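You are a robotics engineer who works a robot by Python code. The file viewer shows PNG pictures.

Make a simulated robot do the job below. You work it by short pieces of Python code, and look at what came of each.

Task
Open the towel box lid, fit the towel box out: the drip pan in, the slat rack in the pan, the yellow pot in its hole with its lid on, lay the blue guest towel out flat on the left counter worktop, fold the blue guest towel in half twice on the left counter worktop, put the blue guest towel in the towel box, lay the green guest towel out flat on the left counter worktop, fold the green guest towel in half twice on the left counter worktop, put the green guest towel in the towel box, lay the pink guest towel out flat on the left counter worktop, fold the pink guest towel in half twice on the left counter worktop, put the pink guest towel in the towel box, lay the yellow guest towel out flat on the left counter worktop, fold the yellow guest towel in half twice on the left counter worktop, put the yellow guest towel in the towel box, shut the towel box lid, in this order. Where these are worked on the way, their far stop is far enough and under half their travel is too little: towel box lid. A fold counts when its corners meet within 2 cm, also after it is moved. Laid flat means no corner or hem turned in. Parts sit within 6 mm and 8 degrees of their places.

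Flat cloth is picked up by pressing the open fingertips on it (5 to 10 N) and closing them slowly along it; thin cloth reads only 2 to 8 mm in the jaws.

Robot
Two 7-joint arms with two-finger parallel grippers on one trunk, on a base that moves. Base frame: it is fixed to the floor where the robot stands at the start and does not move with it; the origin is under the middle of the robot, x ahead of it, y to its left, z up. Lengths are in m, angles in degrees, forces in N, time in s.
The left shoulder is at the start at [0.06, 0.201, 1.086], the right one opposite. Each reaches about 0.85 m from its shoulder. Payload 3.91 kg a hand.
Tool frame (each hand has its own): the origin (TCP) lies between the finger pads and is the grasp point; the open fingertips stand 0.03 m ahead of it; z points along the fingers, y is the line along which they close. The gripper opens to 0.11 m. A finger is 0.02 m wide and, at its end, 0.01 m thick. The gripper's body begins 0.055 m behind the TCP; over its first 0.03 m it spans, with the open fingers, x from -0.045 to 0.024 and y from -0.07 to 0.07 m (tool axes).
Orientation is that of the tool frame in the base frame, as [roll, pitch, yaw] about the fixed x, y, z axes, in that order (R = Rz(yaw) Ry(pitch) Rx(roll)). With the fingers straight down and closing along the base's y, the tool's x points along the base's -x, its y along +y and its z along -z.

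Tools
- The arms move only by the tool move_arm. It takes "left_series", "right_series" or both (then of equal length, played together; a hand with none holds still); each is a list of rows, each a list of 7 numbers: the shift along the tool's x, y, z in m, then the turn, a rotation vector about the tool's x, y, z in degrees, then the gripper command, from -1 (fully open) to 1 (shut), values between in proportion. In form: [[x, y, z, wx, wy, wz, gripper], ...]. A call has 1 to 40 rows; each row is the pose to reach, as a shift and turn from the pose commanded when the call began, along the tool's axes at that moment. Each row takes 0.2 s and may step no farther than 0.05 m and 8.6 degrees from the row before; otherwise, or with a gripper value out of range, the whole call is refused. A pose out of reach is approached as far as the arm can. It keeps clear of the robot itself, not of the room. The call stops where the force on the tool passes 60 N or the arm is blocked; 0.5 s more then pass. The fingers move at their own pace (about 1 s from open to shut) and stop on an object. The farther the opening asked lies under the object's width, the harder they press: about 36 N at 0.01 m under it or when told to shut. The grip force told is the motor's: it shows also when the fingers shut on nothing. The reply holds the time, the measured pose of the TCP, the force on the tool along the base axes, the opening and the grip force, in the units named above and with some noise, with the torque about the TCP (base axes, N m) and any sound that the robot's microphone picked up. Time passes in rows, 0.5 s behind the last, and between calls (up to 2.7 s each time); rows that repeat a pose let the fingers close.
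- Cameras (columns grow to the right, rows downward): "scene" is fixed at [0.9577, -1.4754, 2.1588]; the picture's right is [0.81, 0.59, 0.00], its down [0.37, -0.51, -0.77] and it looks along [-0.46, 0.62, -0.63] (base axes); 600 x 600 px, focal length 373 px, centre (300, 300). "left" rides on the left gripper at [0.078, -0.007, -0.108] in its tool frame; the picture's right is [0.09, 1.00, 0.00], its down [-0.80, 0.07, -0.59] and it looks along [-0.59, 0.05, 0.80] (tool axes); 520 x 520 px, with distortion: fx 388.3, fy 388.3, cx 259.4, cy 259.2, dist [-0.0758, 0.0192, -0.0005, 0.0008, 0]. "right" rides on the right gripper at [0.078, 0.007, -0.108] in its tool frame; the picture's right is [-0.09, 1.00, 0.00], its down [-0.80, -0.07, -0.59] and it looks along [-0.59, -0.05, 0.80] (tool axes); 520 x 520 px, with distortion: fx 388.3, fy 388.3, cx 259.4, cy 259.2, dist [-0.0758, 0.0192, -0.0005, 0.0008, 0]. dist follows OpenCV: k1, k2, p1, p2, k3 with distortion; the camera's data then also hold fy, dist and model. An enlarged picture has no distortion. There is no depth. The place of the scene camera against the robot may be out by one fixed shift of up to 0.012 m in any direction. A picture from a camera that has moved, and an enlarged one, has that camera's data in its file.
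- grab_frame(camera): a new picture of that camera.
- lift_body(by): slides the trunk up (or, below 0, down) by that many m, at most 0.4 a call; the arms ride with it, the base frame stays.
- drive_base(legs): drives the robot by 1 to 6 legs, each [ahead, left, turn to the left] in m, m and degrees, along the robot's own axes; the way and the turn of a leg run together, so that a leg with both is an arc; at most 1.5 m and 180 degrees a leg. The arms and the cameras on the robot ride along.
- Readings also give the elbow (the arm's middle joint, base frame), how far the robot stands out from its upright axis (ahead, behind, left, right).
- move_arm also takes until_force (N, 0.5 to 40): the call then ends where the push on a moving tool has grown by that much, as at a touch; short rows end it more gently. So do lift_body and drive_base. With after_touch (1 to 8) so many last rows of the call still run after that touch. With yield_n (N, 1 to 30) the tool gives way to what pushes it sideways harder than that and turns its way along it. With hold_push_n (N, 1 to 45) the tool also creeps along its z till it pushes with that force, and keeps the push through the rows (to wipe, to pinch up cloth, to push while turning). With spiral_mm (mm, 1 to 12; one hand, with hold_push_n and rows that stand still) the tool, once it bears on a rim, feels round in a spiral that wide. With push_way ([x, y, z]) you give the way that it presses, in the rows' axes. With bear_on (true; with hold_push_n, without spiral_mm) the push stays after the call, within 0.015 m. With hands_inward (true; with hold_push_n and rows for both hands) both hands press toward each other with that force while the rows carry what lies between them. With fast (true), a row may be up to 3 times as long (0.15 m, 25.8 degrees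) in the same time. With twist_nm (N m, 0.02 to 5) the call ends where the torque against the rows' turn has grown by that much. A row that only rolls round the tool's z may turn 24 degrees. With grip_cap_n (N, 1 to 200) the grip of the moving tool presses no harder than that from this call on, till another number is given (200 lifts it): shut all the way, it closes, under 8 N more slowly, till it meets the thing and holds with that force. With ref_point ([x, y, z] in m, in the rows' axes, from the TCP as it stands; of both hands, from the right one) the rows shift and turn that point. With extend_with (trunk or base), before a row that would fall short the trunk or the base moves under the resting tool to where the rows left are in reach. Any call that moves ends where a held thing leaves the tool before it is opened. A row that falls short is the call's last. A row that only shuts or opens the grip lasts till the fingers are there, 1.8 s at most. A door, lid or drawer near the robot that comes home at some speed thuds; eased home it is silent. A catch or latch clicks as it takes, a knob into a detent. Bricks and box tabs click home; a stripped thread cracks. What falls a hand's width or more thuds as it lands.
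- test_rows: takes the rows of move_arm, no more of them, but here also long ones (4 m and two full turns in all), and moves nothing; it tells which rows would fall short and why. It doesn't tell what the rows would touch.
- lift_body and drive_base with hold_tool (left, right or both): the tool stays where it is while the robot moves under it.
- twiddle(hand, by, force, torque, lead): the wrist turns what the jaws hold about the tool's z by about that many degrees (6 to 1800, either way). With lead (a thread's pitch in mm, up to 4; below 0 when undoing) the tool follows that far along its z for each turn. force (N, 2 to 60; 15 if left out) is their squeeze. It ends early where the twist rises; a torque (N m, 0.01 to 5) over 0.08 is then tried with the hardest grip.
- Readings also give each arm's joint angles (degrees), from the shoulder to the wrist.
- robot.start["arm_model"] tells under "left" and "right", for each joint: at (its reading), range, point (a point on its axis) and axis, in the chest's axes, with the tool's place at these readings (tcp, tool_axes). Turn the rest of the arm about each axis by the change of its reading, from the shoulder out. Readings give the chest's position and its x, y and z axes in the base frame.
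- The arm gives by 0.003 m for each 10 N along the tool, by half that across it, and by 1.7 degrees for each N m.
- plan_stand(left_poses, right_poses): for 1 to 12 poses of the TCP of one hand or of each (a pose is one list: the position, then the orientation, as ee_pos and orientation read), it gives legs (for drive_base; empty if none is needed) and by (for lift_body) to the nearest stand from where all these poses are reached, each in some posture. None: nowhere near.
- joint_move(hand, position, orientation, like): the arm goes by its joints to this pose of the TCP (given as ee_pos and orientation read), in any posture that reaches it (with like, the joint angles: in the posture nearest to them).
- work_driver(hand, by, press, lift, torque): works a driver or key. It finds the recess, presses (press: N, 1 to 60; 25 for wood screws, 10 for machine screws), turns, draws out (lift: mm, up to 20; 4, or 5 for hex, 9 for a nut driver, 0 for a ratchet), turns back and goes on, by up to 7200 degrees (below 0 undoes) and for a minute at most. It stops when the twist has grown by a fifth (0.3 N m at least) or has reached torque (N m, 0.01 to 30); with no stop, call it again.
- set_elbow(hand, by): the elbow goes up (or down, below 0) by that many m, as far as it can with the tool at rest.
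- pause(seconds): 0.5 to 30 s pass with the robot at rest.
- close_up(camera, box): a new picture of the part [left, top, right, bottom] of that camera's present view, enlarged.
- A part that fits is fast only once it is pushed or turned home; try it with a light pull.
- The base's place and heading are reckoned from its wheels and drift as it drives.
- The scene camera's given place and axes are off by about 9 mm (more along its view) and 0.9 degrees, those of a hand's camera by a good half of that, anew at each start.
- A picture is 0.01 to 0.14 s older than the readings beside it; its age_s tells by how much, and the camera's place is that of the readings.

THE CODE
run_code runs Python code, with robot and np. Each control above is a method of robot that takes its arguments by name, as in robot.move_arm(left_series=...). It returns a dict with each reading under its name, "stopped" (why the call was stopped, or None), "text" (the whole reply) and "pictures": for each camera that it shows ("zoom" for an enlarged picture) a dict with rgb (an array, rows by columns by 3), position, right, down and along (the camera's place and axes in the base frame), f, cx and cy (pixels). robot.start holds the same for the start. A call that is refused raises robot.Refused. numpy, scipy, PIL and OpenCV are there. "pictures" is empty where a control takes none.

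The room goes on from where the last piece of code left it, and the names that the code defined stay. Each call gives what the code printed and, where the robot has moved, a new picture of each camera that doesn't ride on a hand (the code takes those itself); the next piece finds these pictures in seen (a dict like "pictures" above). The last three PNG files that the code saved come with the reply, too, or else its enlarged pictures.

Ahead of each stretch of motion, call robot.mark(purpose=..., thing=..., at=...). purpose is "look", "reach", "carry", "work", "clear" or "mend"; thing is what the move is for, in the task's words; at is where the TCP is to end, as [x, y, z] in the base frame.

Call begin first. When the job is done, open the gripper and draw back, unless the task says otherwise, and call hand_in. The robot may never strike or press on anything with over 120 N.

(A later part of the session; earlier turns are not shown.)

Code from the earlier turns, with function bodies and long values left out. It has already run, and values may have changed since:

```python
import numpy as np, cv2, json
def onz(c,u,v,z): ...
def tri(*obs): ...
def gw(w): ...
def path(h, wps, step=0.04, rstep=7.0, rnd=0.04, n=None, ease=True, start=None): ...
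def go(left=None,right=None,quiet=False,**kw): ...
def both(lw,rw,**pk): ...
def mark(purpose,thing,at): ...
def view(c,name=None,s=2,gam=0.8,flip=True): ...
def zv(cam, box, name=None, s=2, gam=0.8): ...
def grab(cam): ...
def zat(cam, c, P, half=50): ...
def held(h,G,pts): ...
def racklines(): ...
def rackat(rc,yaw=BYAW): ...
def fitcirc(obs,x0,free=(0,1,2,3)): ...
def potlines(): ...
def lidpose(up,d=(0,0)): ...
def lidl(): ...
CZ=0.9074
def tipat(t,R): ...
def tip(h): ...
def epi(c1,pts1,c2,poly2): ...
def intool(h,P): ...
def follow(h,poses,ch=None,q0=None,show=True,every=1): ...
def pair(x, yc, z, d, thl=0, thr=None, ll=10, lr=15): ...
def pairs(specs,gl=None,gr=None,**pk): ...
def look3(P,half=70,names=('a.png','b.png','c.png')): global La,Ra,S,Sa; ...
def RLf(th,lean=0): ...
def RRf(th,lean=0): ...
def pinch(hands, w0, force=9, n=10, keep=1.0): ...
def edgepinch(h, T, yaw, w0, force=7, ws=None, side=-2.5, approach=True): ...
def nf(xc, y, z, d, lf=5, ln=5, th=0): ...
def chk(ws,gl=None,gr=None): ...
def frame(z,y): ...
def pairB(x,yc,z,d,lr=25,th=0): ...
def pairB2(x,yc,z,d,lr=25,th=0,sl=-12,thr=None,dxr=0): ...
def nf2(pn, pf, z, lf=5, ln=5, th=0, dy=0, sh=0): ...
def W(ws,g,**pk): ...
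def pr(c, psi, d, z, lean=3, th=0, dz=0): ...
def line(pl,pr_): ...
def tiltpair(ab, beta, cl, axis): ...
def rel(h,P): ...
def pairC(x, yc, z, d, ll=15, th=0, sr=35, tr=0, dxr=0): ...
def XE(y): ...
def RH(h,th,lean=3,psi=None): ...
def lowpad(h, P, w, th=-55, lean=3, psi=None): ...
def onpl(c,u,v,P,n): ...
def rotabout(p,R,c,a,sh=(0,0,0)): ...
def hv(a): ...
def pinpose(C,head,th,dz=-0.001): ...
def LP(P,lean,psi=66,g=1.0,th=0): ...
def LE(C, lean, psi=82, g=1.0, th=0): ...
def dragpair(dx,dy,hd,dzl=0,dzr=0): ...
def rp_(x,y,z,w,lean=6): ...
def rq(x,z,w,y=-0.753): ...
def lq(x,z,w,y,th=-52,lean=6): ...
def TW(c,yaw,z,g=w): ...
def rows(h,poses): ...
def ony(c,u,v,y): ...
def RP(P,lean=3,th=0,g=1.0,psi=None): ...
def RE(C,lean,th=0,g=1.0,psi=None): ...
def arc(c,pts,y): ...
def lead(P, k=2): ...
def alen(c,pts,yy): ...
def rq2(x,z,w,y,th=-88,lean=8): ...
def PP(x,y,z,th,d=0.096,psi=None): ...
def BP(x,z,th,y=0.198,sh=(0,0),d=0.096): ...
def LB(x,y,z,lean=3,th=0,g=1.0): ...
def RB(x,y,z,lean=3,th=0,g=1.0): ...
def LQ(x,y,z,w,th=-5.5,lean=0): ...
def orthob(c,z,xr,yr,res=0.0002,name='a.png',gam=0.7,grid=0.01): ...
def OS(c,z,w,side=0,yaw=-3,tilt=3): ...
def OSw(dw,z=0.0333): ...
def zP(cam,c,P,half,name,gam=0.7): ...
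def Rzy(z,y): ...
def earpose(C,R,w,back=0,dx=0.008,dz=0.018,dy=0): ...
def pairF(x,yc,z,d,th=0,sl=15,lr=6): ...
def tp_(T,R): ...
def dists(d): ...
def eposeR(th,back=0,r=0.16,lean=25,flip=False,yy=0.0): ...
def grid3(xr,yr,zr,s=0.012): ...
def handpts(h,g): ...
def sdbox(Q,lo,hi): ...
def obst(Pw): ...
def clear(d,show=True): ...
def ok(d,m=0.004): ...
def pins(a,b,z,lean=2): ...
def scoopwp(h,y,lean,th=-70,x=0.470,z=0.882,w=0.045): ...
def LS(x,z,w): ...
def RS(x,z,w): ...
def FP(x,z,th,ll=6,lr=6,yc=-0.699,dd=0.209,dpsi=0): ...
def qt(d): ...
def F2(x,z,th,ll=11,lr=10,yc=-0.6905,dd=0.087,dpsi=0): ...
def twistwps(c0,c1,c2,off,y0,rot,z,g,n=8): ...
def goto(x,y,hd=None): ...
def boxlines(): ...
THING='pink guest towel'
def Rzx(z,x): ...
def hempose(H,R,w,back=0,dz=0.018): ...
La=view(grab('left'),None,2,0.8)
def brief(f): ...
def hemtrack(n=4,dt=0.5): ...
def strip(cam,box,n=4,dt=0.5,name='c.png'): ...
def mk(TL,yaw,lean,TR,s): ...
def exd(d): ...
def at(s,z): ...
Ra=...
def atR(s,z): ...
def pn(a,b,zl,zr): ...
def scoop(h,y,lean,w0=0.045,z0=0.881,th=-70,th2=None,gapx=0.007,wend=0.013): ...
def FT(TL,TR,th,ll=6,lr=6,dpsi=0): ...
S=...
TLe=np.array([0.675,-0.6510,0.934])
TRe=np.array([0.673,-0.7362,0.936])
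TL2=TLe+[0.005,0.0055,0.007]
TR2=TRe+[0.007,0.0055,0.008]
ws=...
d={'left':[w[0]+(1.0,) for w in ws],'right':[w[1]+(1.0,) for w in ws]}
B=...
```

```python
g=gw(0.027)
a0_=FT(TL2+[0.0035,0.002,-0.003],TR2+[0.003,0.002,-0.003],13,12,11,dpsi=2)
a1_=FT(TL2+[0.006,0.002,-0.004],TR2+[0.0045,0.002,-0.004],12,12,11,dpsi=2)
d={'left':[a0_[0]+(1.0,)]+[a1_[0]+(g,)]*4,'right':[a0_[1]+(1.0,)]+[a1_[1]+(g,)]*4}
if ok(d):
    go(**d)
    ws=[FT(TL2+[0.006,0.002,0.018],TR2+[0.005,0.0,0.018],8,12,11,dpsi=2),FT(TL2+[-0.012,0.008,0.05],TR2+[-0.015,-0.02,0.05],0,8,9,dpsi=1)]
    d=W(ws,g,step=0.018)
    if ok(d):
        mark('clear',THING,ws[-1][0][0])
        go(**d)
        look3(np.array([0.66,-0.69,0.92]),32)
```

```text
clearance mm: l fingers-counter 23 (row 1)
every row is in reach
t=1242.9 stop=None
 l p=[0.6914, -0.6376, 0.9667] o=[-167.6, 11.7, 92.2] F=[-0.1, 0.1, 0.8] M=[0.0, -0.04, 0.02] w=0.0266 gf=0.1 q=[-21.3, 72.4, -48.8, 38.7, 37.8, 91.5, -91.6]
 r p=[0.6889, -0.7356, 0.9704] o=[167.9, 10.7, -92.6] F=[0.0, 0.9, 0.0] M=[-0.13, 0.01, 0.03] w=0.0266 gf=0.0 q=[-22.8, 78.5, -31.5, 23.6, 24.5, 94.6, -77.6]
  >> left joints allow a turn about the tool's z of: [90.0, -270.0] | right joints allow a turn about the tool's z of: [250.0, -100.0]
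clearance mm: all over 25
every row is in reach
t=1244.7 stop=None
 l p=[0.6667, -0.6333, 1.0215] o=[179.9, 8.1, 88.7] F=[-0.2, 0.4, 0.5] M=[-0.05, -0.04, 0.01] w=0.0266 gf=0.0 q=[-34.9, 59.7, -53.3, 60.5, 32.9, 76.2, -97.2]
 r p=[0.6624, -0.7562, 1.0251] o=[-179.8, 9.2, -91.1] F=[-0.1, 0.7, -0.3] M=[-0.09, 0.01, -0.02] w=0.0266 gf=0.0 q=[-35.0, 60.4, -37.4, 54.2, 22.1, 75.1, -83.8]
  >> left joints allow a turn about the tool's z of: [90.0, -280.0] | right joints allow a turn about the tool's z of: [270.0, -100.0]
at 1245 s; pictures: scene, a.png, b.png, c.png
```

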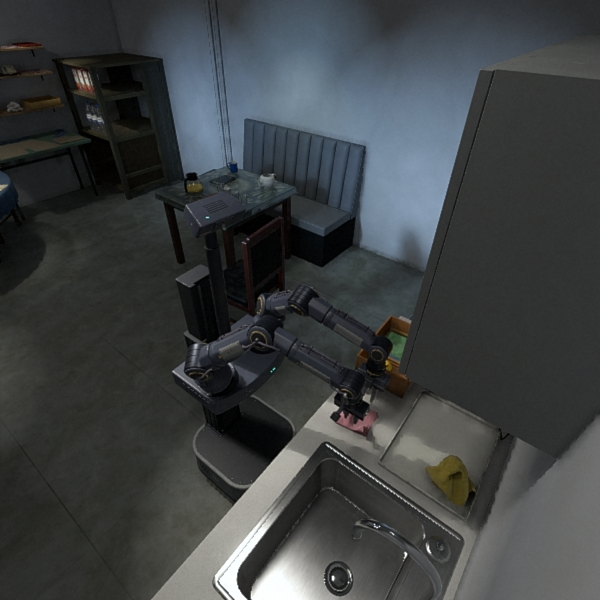

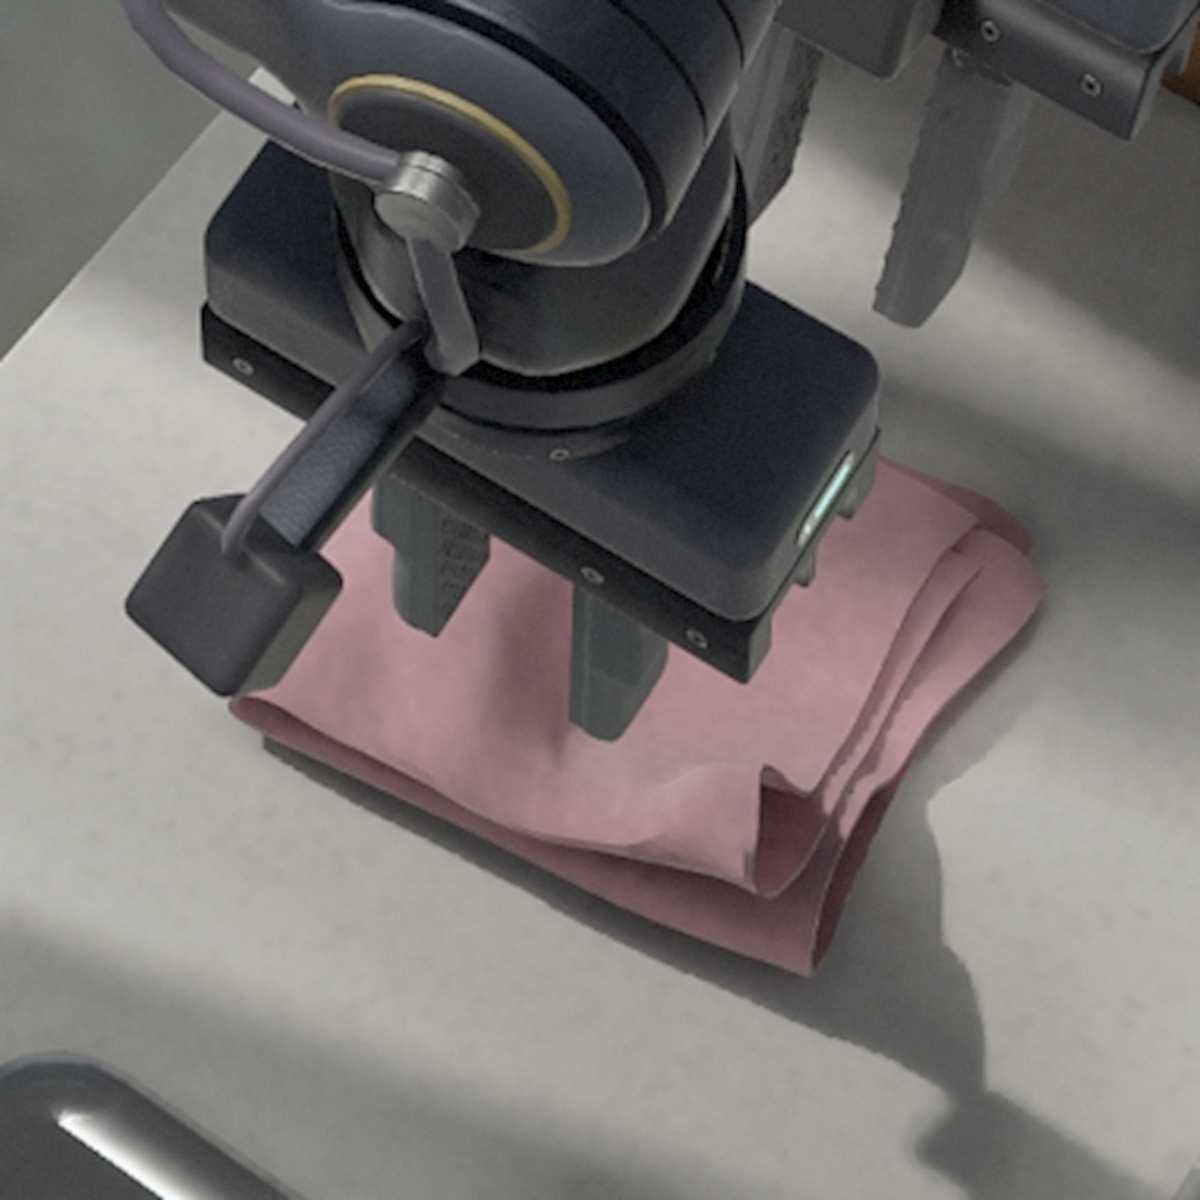

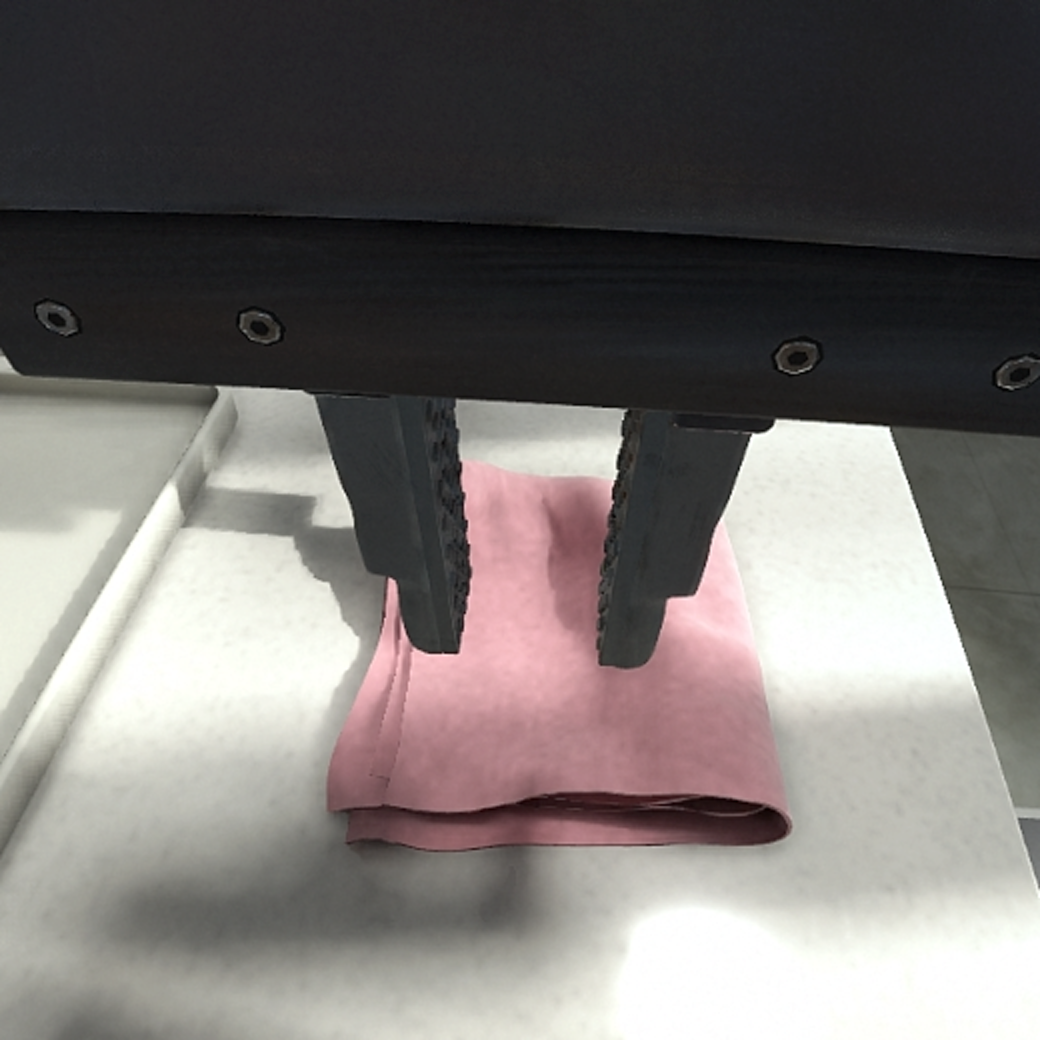

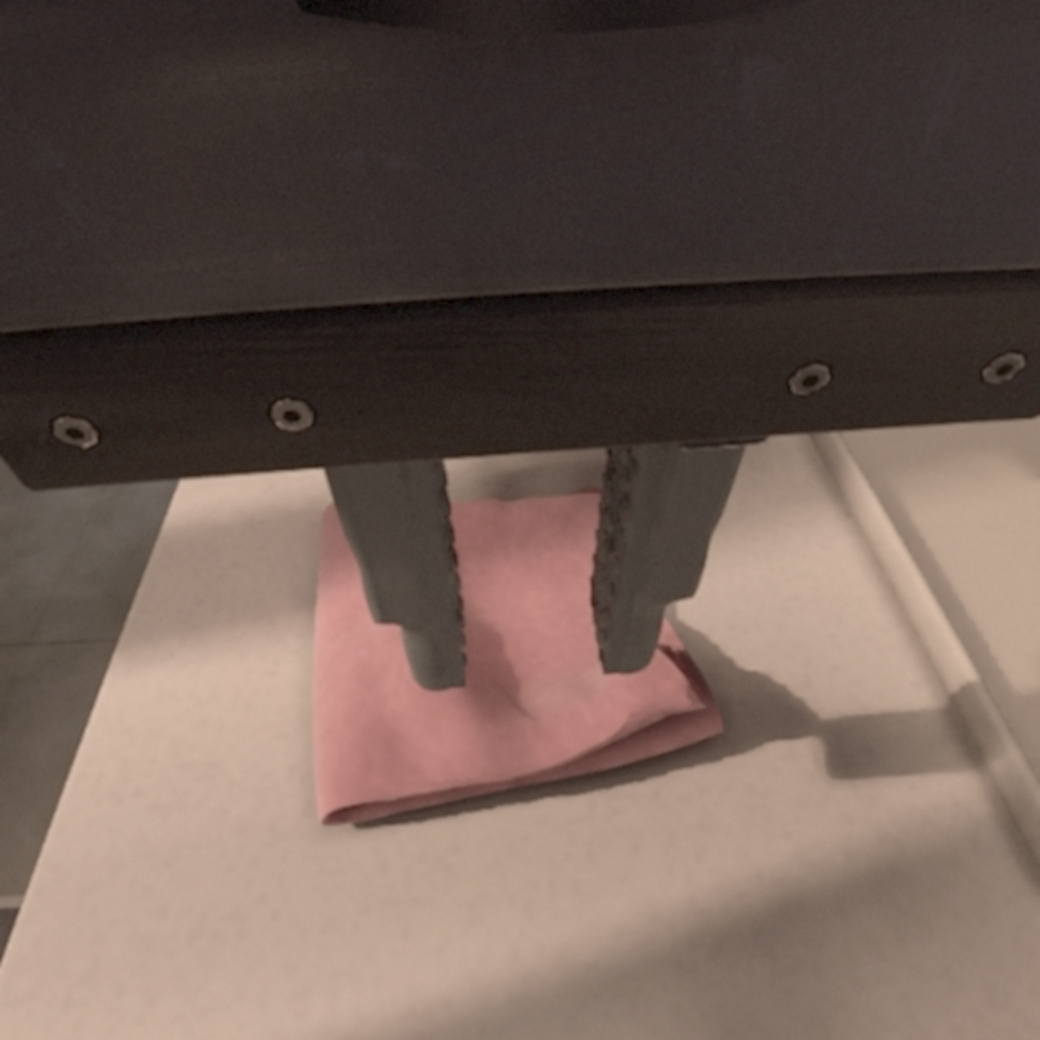

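```python
B=zv('left',(280,720,460,900),'a.png',2,0.7)
A=zv('right',(580,600,760,780),'b.png',2,0.7)
Sz=zat('scene',S,np.array([0.715,-0.68,0.92]),16); Sv=view(Sz,'c.png',2,0.7,flip=False)
```

```text
at 1245 s; pictures: a.png, b.png, c.png
```

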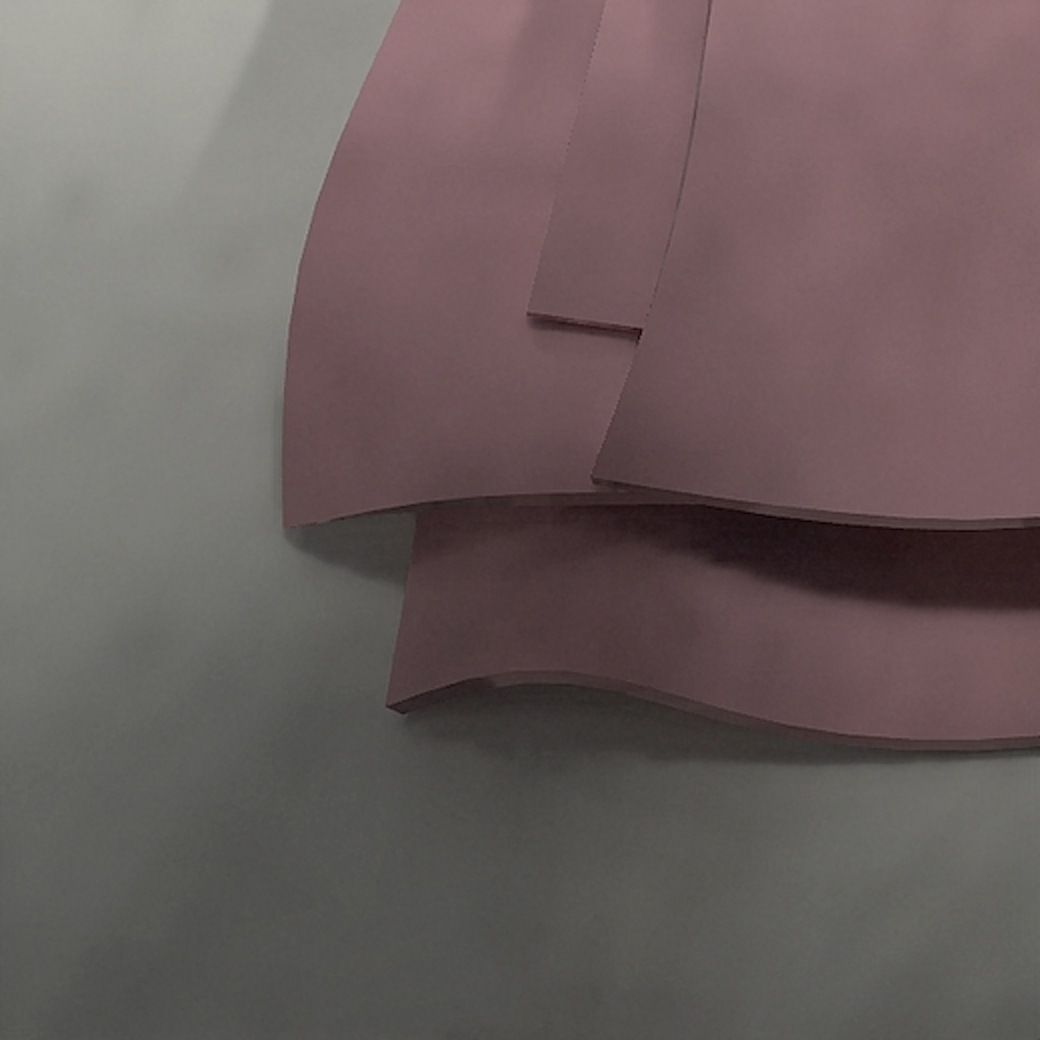

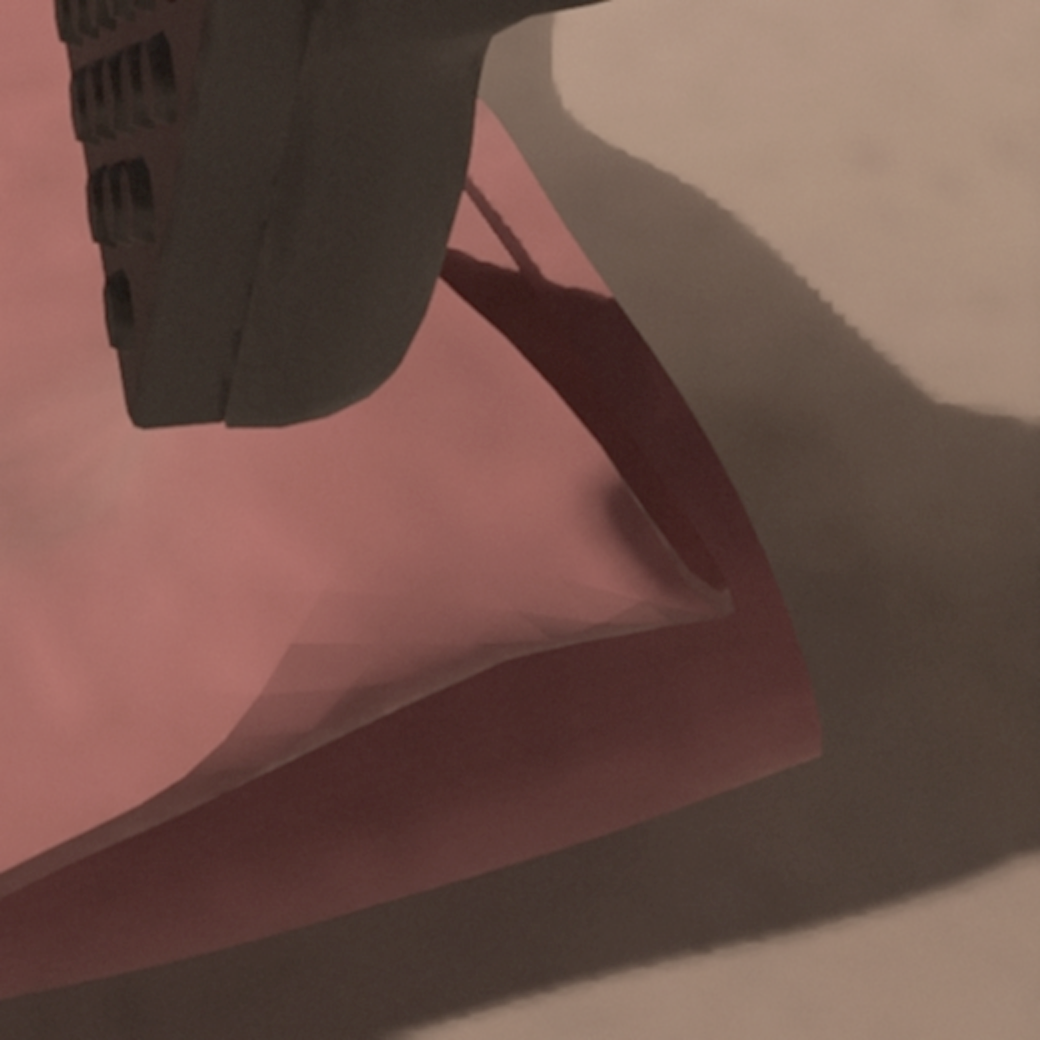

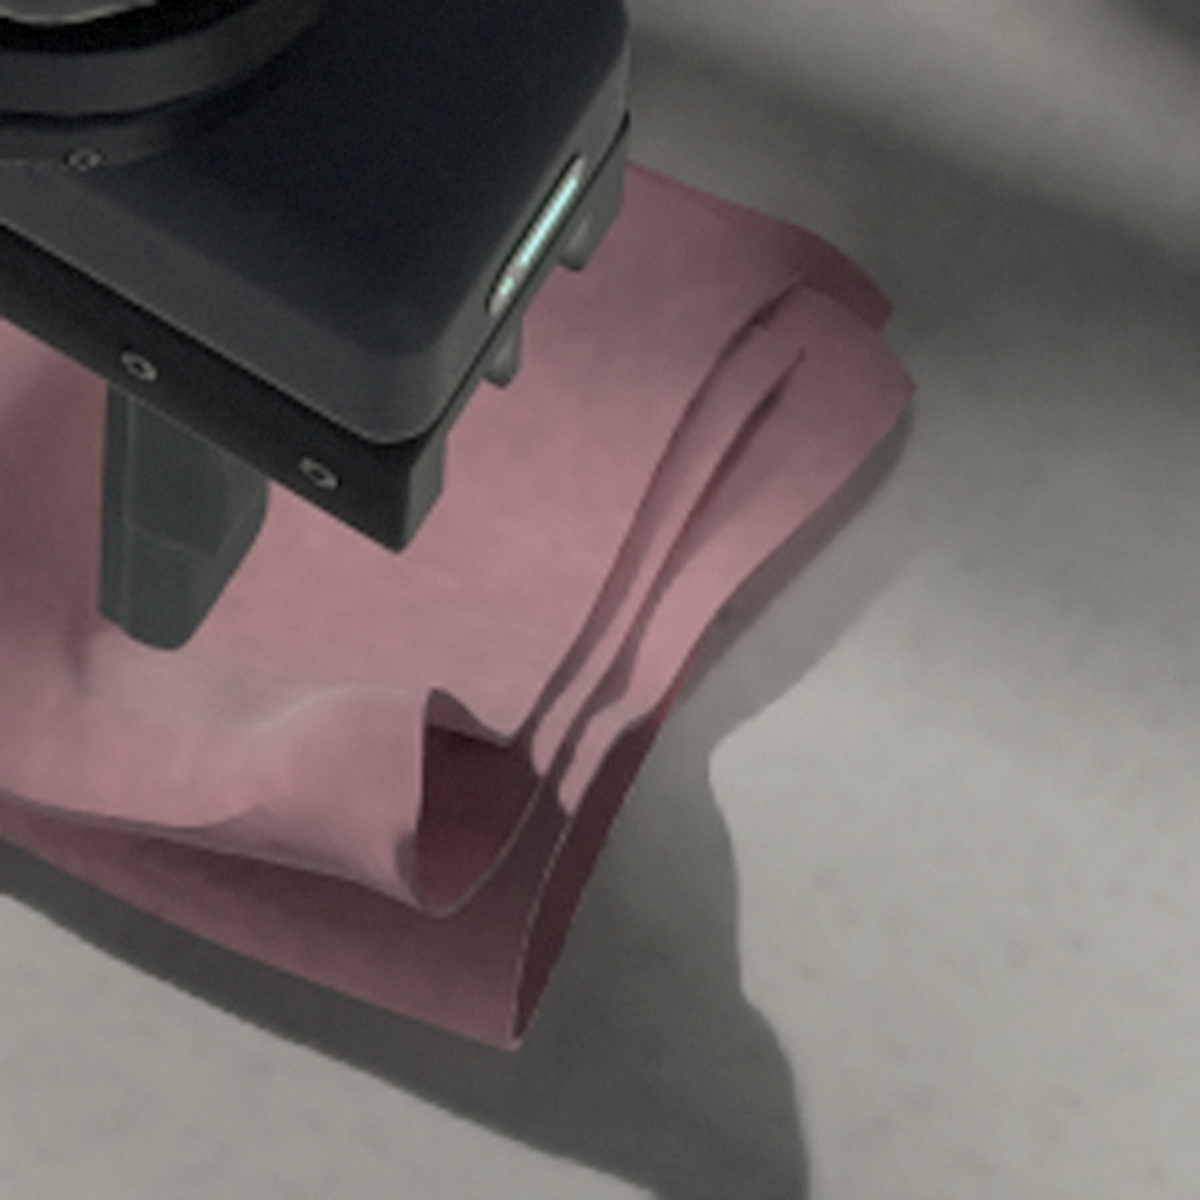

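```python
import copy, itertools
def shifted(c,o):
    c2=dict(c); c2['position']=np.array(c['position'])-o; return c2
k2=onz(B,390,708,CZ+0.0025); so=onz(Sv,893,307,k2[2])-k2; print(so)
Sv2=shifted(Sv,so)
K={}
for nm,a,b in (('c2',(390,708),(893,307)),('c3',(285,527),(917,388)),('c4',(528,315),(806,347)),('c1',(593,480),(808,272))):
    K[nm],r=tri((B,*a),(Sv2,*b)); print(nm,K[nm],r)
for a,b in itertools.combinations(K,2): print(a,b,round(1000*np.linalg.norm(K[a]-K[b]),1),round(1000*np.linalg.norm((K[a]-K[b])[:2]),1))
print('Flow',tri((A,820,752),(Sv2,516,1047)),'Fup',tri((A,730,605),(Sv2,430,912)))
print(onz(A,820,752,0.922),onz(Sv2,516,1047,0.922),onz(A,730,605,0.938),onz(Sv2,430,912,0.938))
print('fold',onz(La,792,825,0.917),onz(Ra,320,820,0.917))
```

```text
[0.0076 0.0004 0.    ]
c2 [ 0.7143 -0.6201  0.9099] [0.0, 0.0]
c3 [ 0.7216 -0.6285  0.9099] [0.0001, 0.0001]
c4 [ 0.71   -0.6366  0.9178] [0.0, 0.0]
c1 [ 0.7053 -0.628   0.9187] [0.0004, 0.0004]
c2 c3 11.1 11.1
c2 c4 18.8 17.0
c2 c1 14.9 12.0
c3 c4 16.2 14.2
c3 c1 18.5 16.3
c4 c1 9.8 9.8
Flow (array([ 0.7245, -0.7319,  0.9118]), [0.0016, 0.0016]) Fup (array([ 0.7136, -0.7385,  0.9383]), [0.0018, 0.0018])
[ 0.7214 -0.7358  0.922 ] [ 0.7264 -0.7398  0.922 ] [ 0.714  -0.7362  0.938 ] [ 0.7137 -0.7404  0.938 ]
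fold [ 0.5943 -0.6297  0.917 ] [ 0.6035 -0.7477  0.917 ]
at 1245 s; pictures: none, as the robot has not moved
```

```python
nx=np.array([1,0.06,0]); nx/=np.linalg.norm(nx)
for uv in ((432,690),(422,790),(415,880),(440,915),(490,870),(530,790),(510,742),(470,715)):
    print('top',uv,onpl(Sv2,*uv,np.array([0.7135,-0.738,0.938]),nx))
for uv in ((516,1047),(520,950),(545,870),(575,810),(620,745),(660,715),(600,850),(550,980)):
    print('bot',uv,onpl(Sv2,*uv,np.array([0.7225,-0.736,0.92]),nx))
S=grab('scene'); Sz=zat('scene',S,np.array([0.675,-0.725,0.925]),20); Sw=view(Sz,'c.png',2,0.7,flip=False)
A=zv('right',(300,480,760,940),'b.png',2,0.7)
```

```text
top (432, 690) [ 0.7147 -0.7587  1.0073]
top (422, 790) [ 0.7145 -0.7543  0.9818]
top (415, 880) [ 0.7142 -0.7494  0.9571]
top (440, 915) [ 0.7134 -0.7358  0.931 ]
top (490, 870) [ 0.7123 -0.7184  0.916 ]
top (530, 790) [ 0.7117 -0.7085  0.9189]
top (510, 742) [ 0.7125 -0.7219  0.9471]
top (470, 715) [ 0.7137 -0.7412  0.9788]
bot (516, 1047) [ 0.7218 -0.7251  0.8973]
bot (520, 950) [ 0.7223 -0.7331  0.929 ]
bot (545, 870) [ 0.7221 -0.73    0.9411]
bot (575, 810) [ 0.7217 -0.7227  0.9432]
bot (620, 745) [ 0.7209 -0.709   0.9377]
bot (660, 715) [ 0.72   -0.6935  0.9228]
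bot (600, 850) [ 0.7208 -0.7071  0.9134]
bot (550, 980) [ 0.7213 -0.7165  0.8992]
at 1245 s; pictures: c.png, b.png
```

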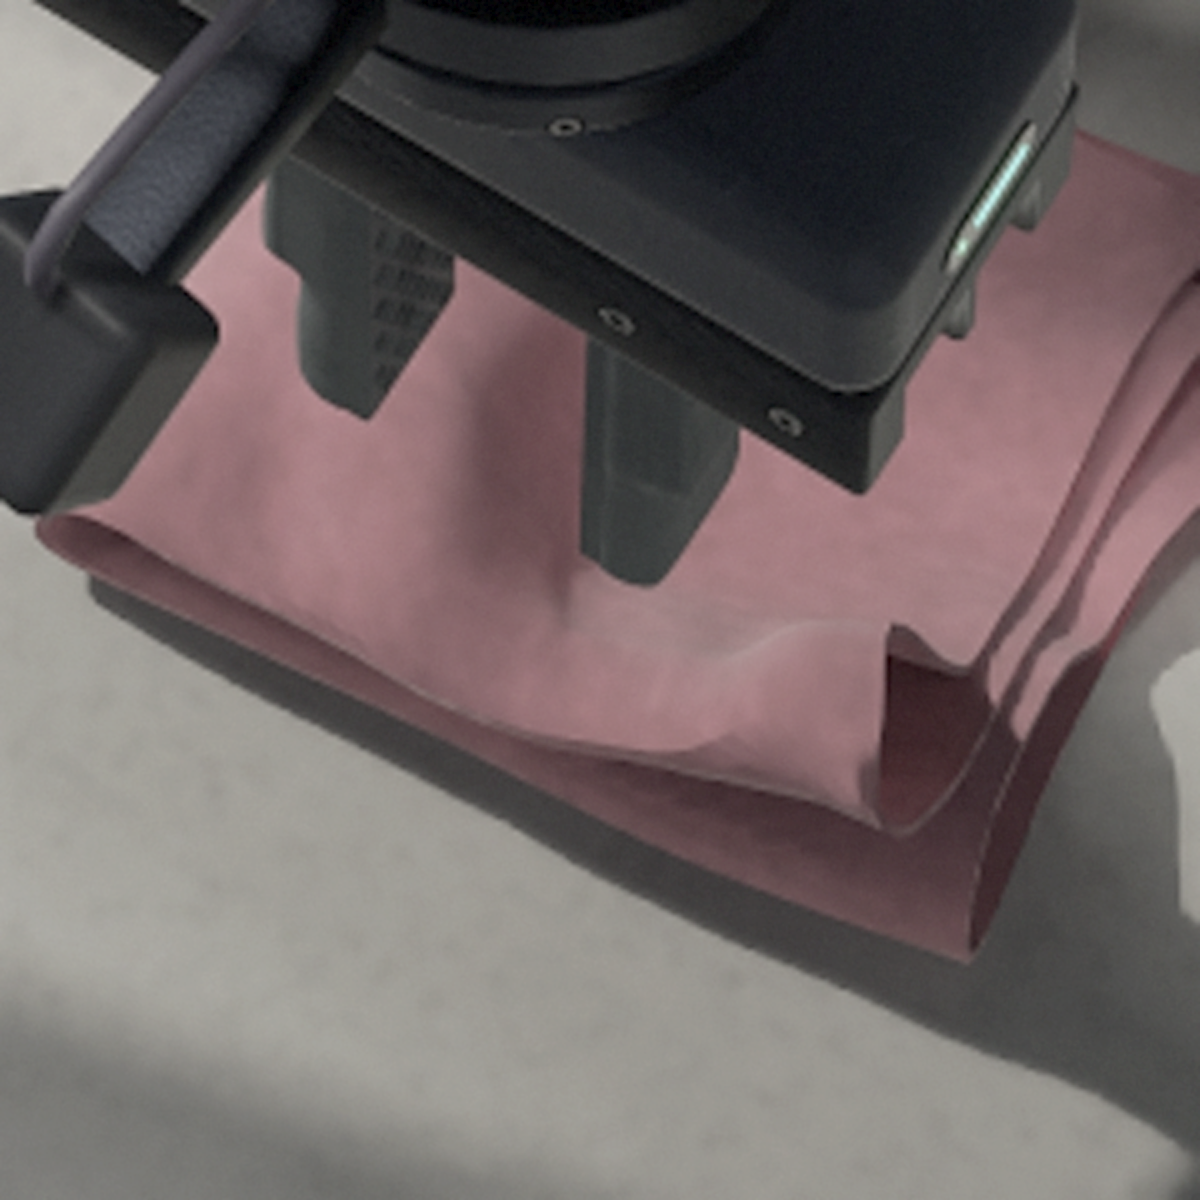

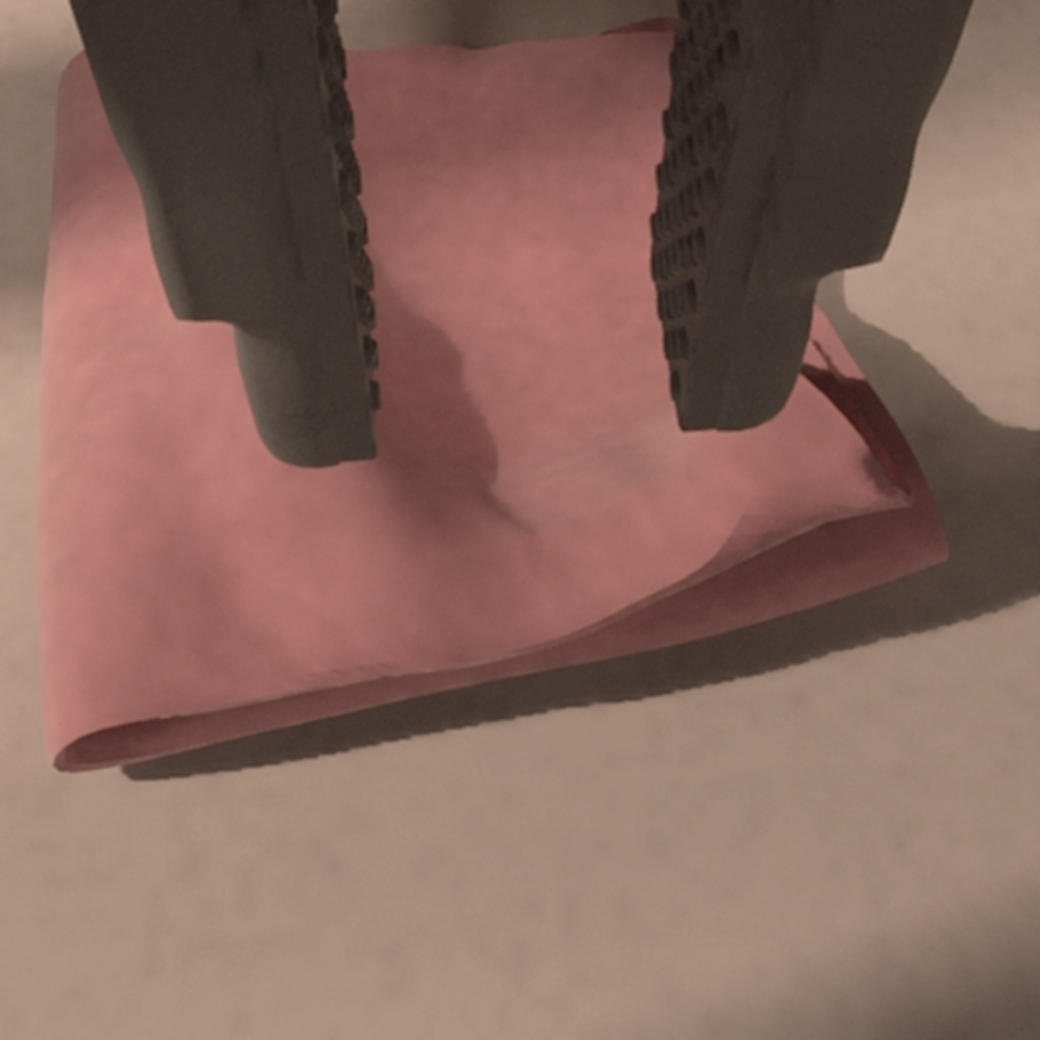

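```python
c0=np.array([0.657,-0.684]); poff=np.array([-0.009,-0.0007]); G68=gw(0.066)
pc=c0+poff
lw=[TW([0.655,-0.655],-112,0.992,gw(0.045)),TW([0.65,-0.675],-150,0.975,G68),TW(pc,-175.5,0.95,G68),TW(pc,-175.5,0.925,G68)]
rw=[RP([0.60,-0.80,1.0],12,th=-12,g=gw(0.04)),lowpad('right',[0.52,-0.78,0.965],0.04,-40,16),lowpad('right',[0.485,-0.74,0.94],0.04,-68,14),lowpad('right',[0.485,-0.70,0.932],0.04,-80,12)]
d=both(lw,rw,step=0.03)
print(len(d['left']))
if ok(d):
    mark('reach',THING,lw[-1][0])
    go(**d)
    w=TW(pc,-175.5,0.9128,G68)
    go(left=[TW(pc,-175.5,0.917,G68),w,w]); print(tip('left'))
    look3(np.array([0.66,-0.69,0.92]),35)
```

```text
15
clearance mm: l fingers-counter 18 (row 14)
every row is in reach
t=1248.6 stop=None
 l p=[0.6466, -0.6848, 0.9559] o=[179.8, 0.1, 4.4] F=[-0.1, 0.3, 0.8] M=[-0.05, -0.04, 0.01] w=0.0648 gf=0.0 q=[-34.0, 61.4, -33.7, 64.8, 11.0, 64.4, -163.9]
 r p=[0.4576, -0.7058, 0.9572] o=[-99.7, 2.1, -80.4] F=[0.8, 0.6, -1.3] M=[0.01, -0.11, -0.1] w=0.0407 gf=0.0 q=[-55.7, 66.5, -8.9, 135.1, 39.8, -87.5, -87.7]
  >> left joints allow a turn about the tool's z of: [30.0, -20.0] | right joints allow a turn about the tool's z of: [360.0, -110.0]
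t=1249.3 stop=None
 l p=[0.6465, -0.6848, 0.9449] o=[179.8, 0.0, 4.4] F=[0.1, 0.1, 3.5] M=[0.03, -0.02, 0.02] w=0.0644 gf=0.0 q=[-33.6, 62.2, -33.2, 65.3, 11.0, 62.9, -164.0]
  >> left joints allow a turn about the tool's z of: [30.0, -20.0]
[ 0.6465 -0.6849  0.9149]
at 1249 s; pictures: scene, a.png, b.png, c.png
```

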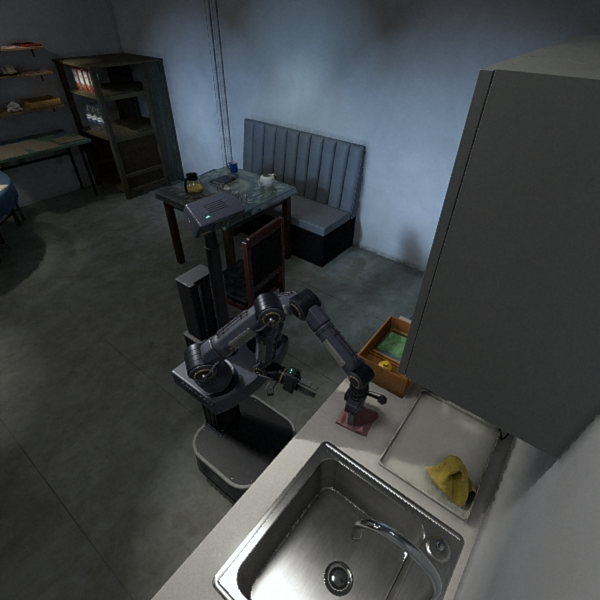

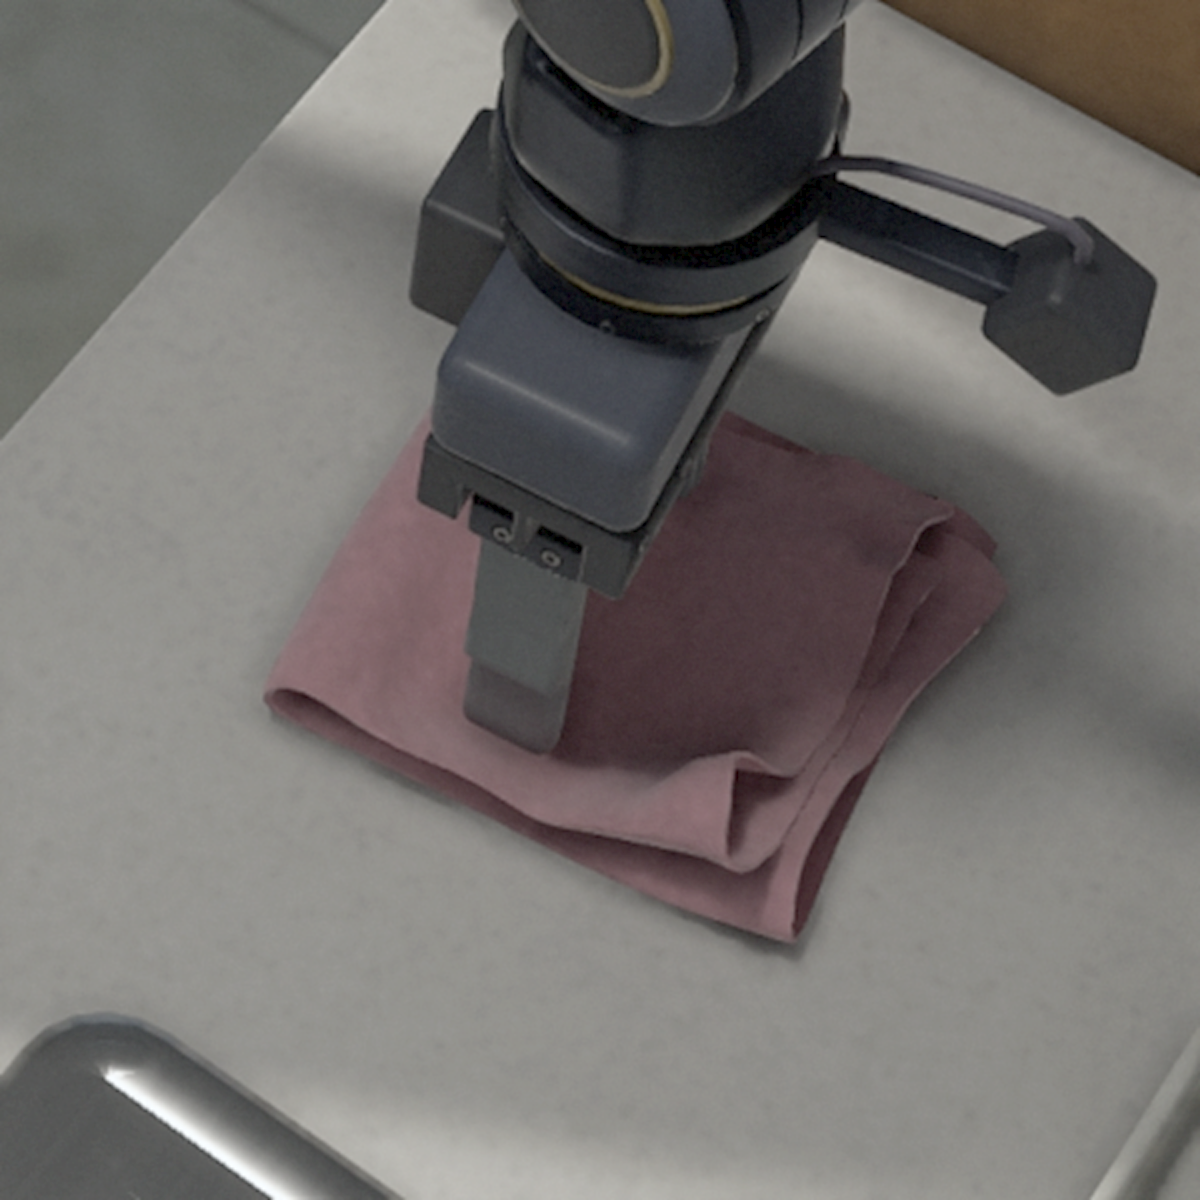

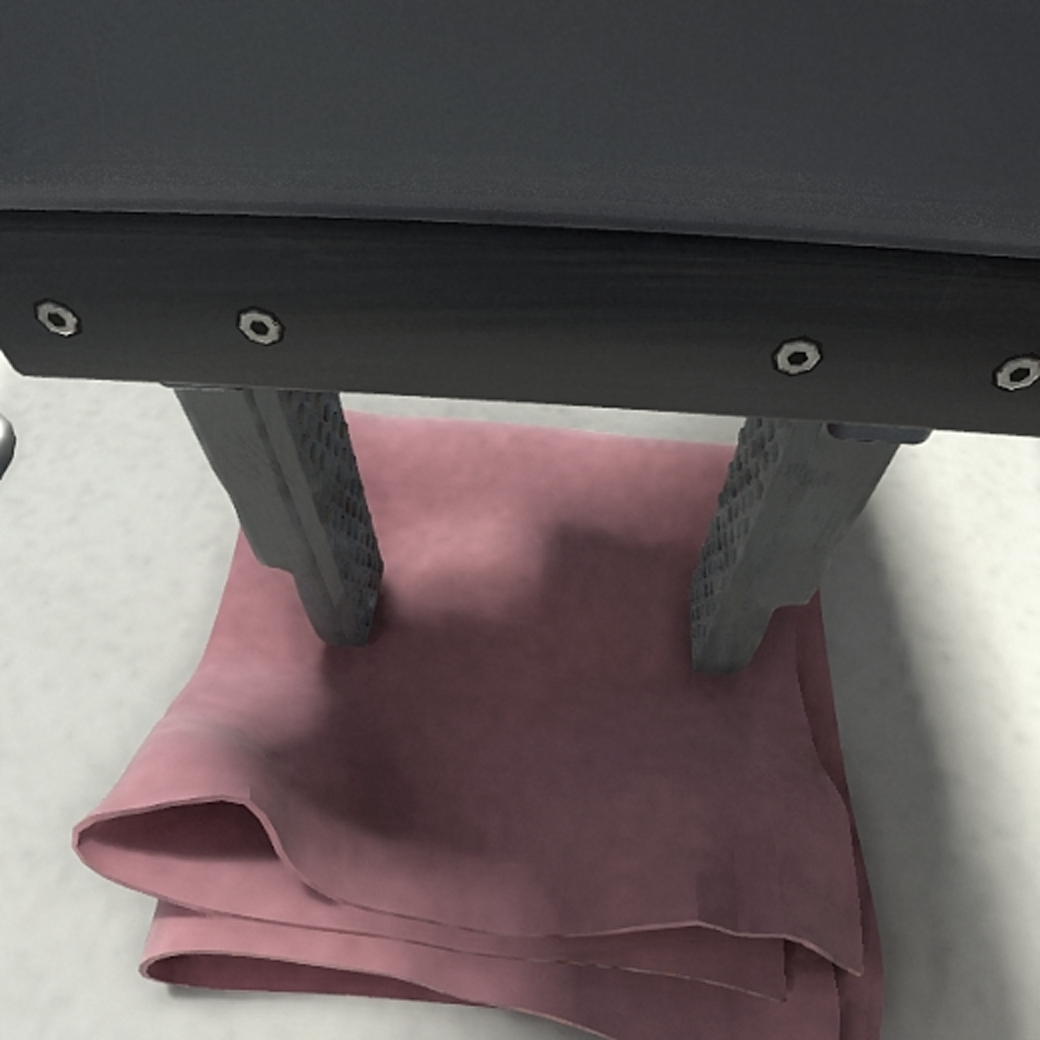

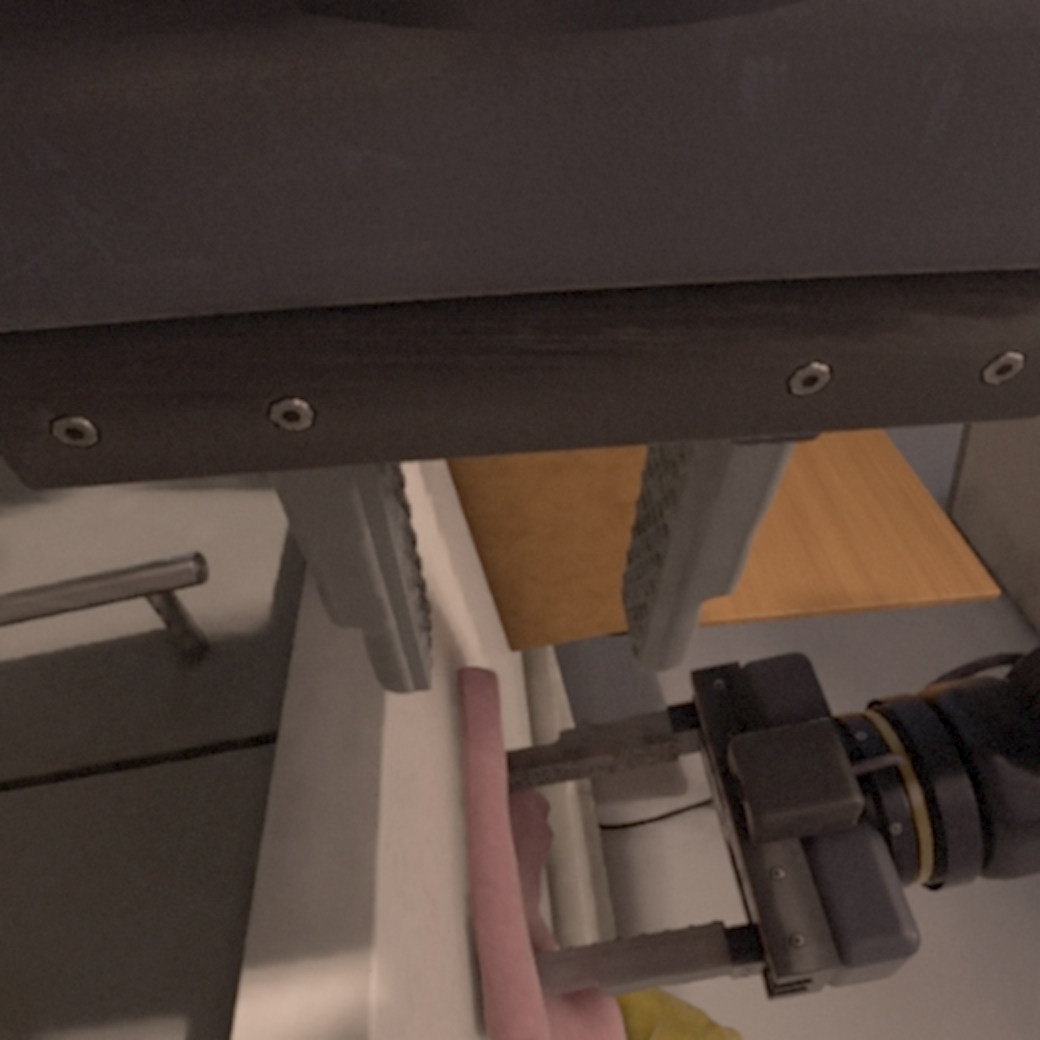

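```python
lw=twistwps(c0,[0.645,-0.70],[0.605,-0.705],poff,-175.5,173.0,0.9122,G68,n=8)
P=path('left',[TW(pc,-175.5,0.9122,G68)]+lw,step=0.012,rstep=8)
print(len(P))
if ok({'left':P},-0.001):
    mark('work',THING,lw[-1][0])
    go(left=P); print(tip('left'))
    look3(np.array([0.59,-0.70,0.92]),35)
```

```text
23
clearance mm: l fingers-counter 5 (row 2)
every row is in reach
t=1254.4 stop=None
 l p=[0.6122, -0.7056, 0.9443] o=[-179.8, 0.4, 177.5] F=[0.0, 0.3, 4.6] M=[-0.17, -0.02, -0.03] w=0.0644 gf=0.1 q=[-37.9, 59.1, -31.7, 73.4, 9.2, 58.4, 13.0]
  >> left joints allow a turn about the tool's z of: [220.0, 0.0]
[ 0.6124 -0.7057  0.9143]
at 1254 s; pictures: scene, a.png, b.png, c.png
```

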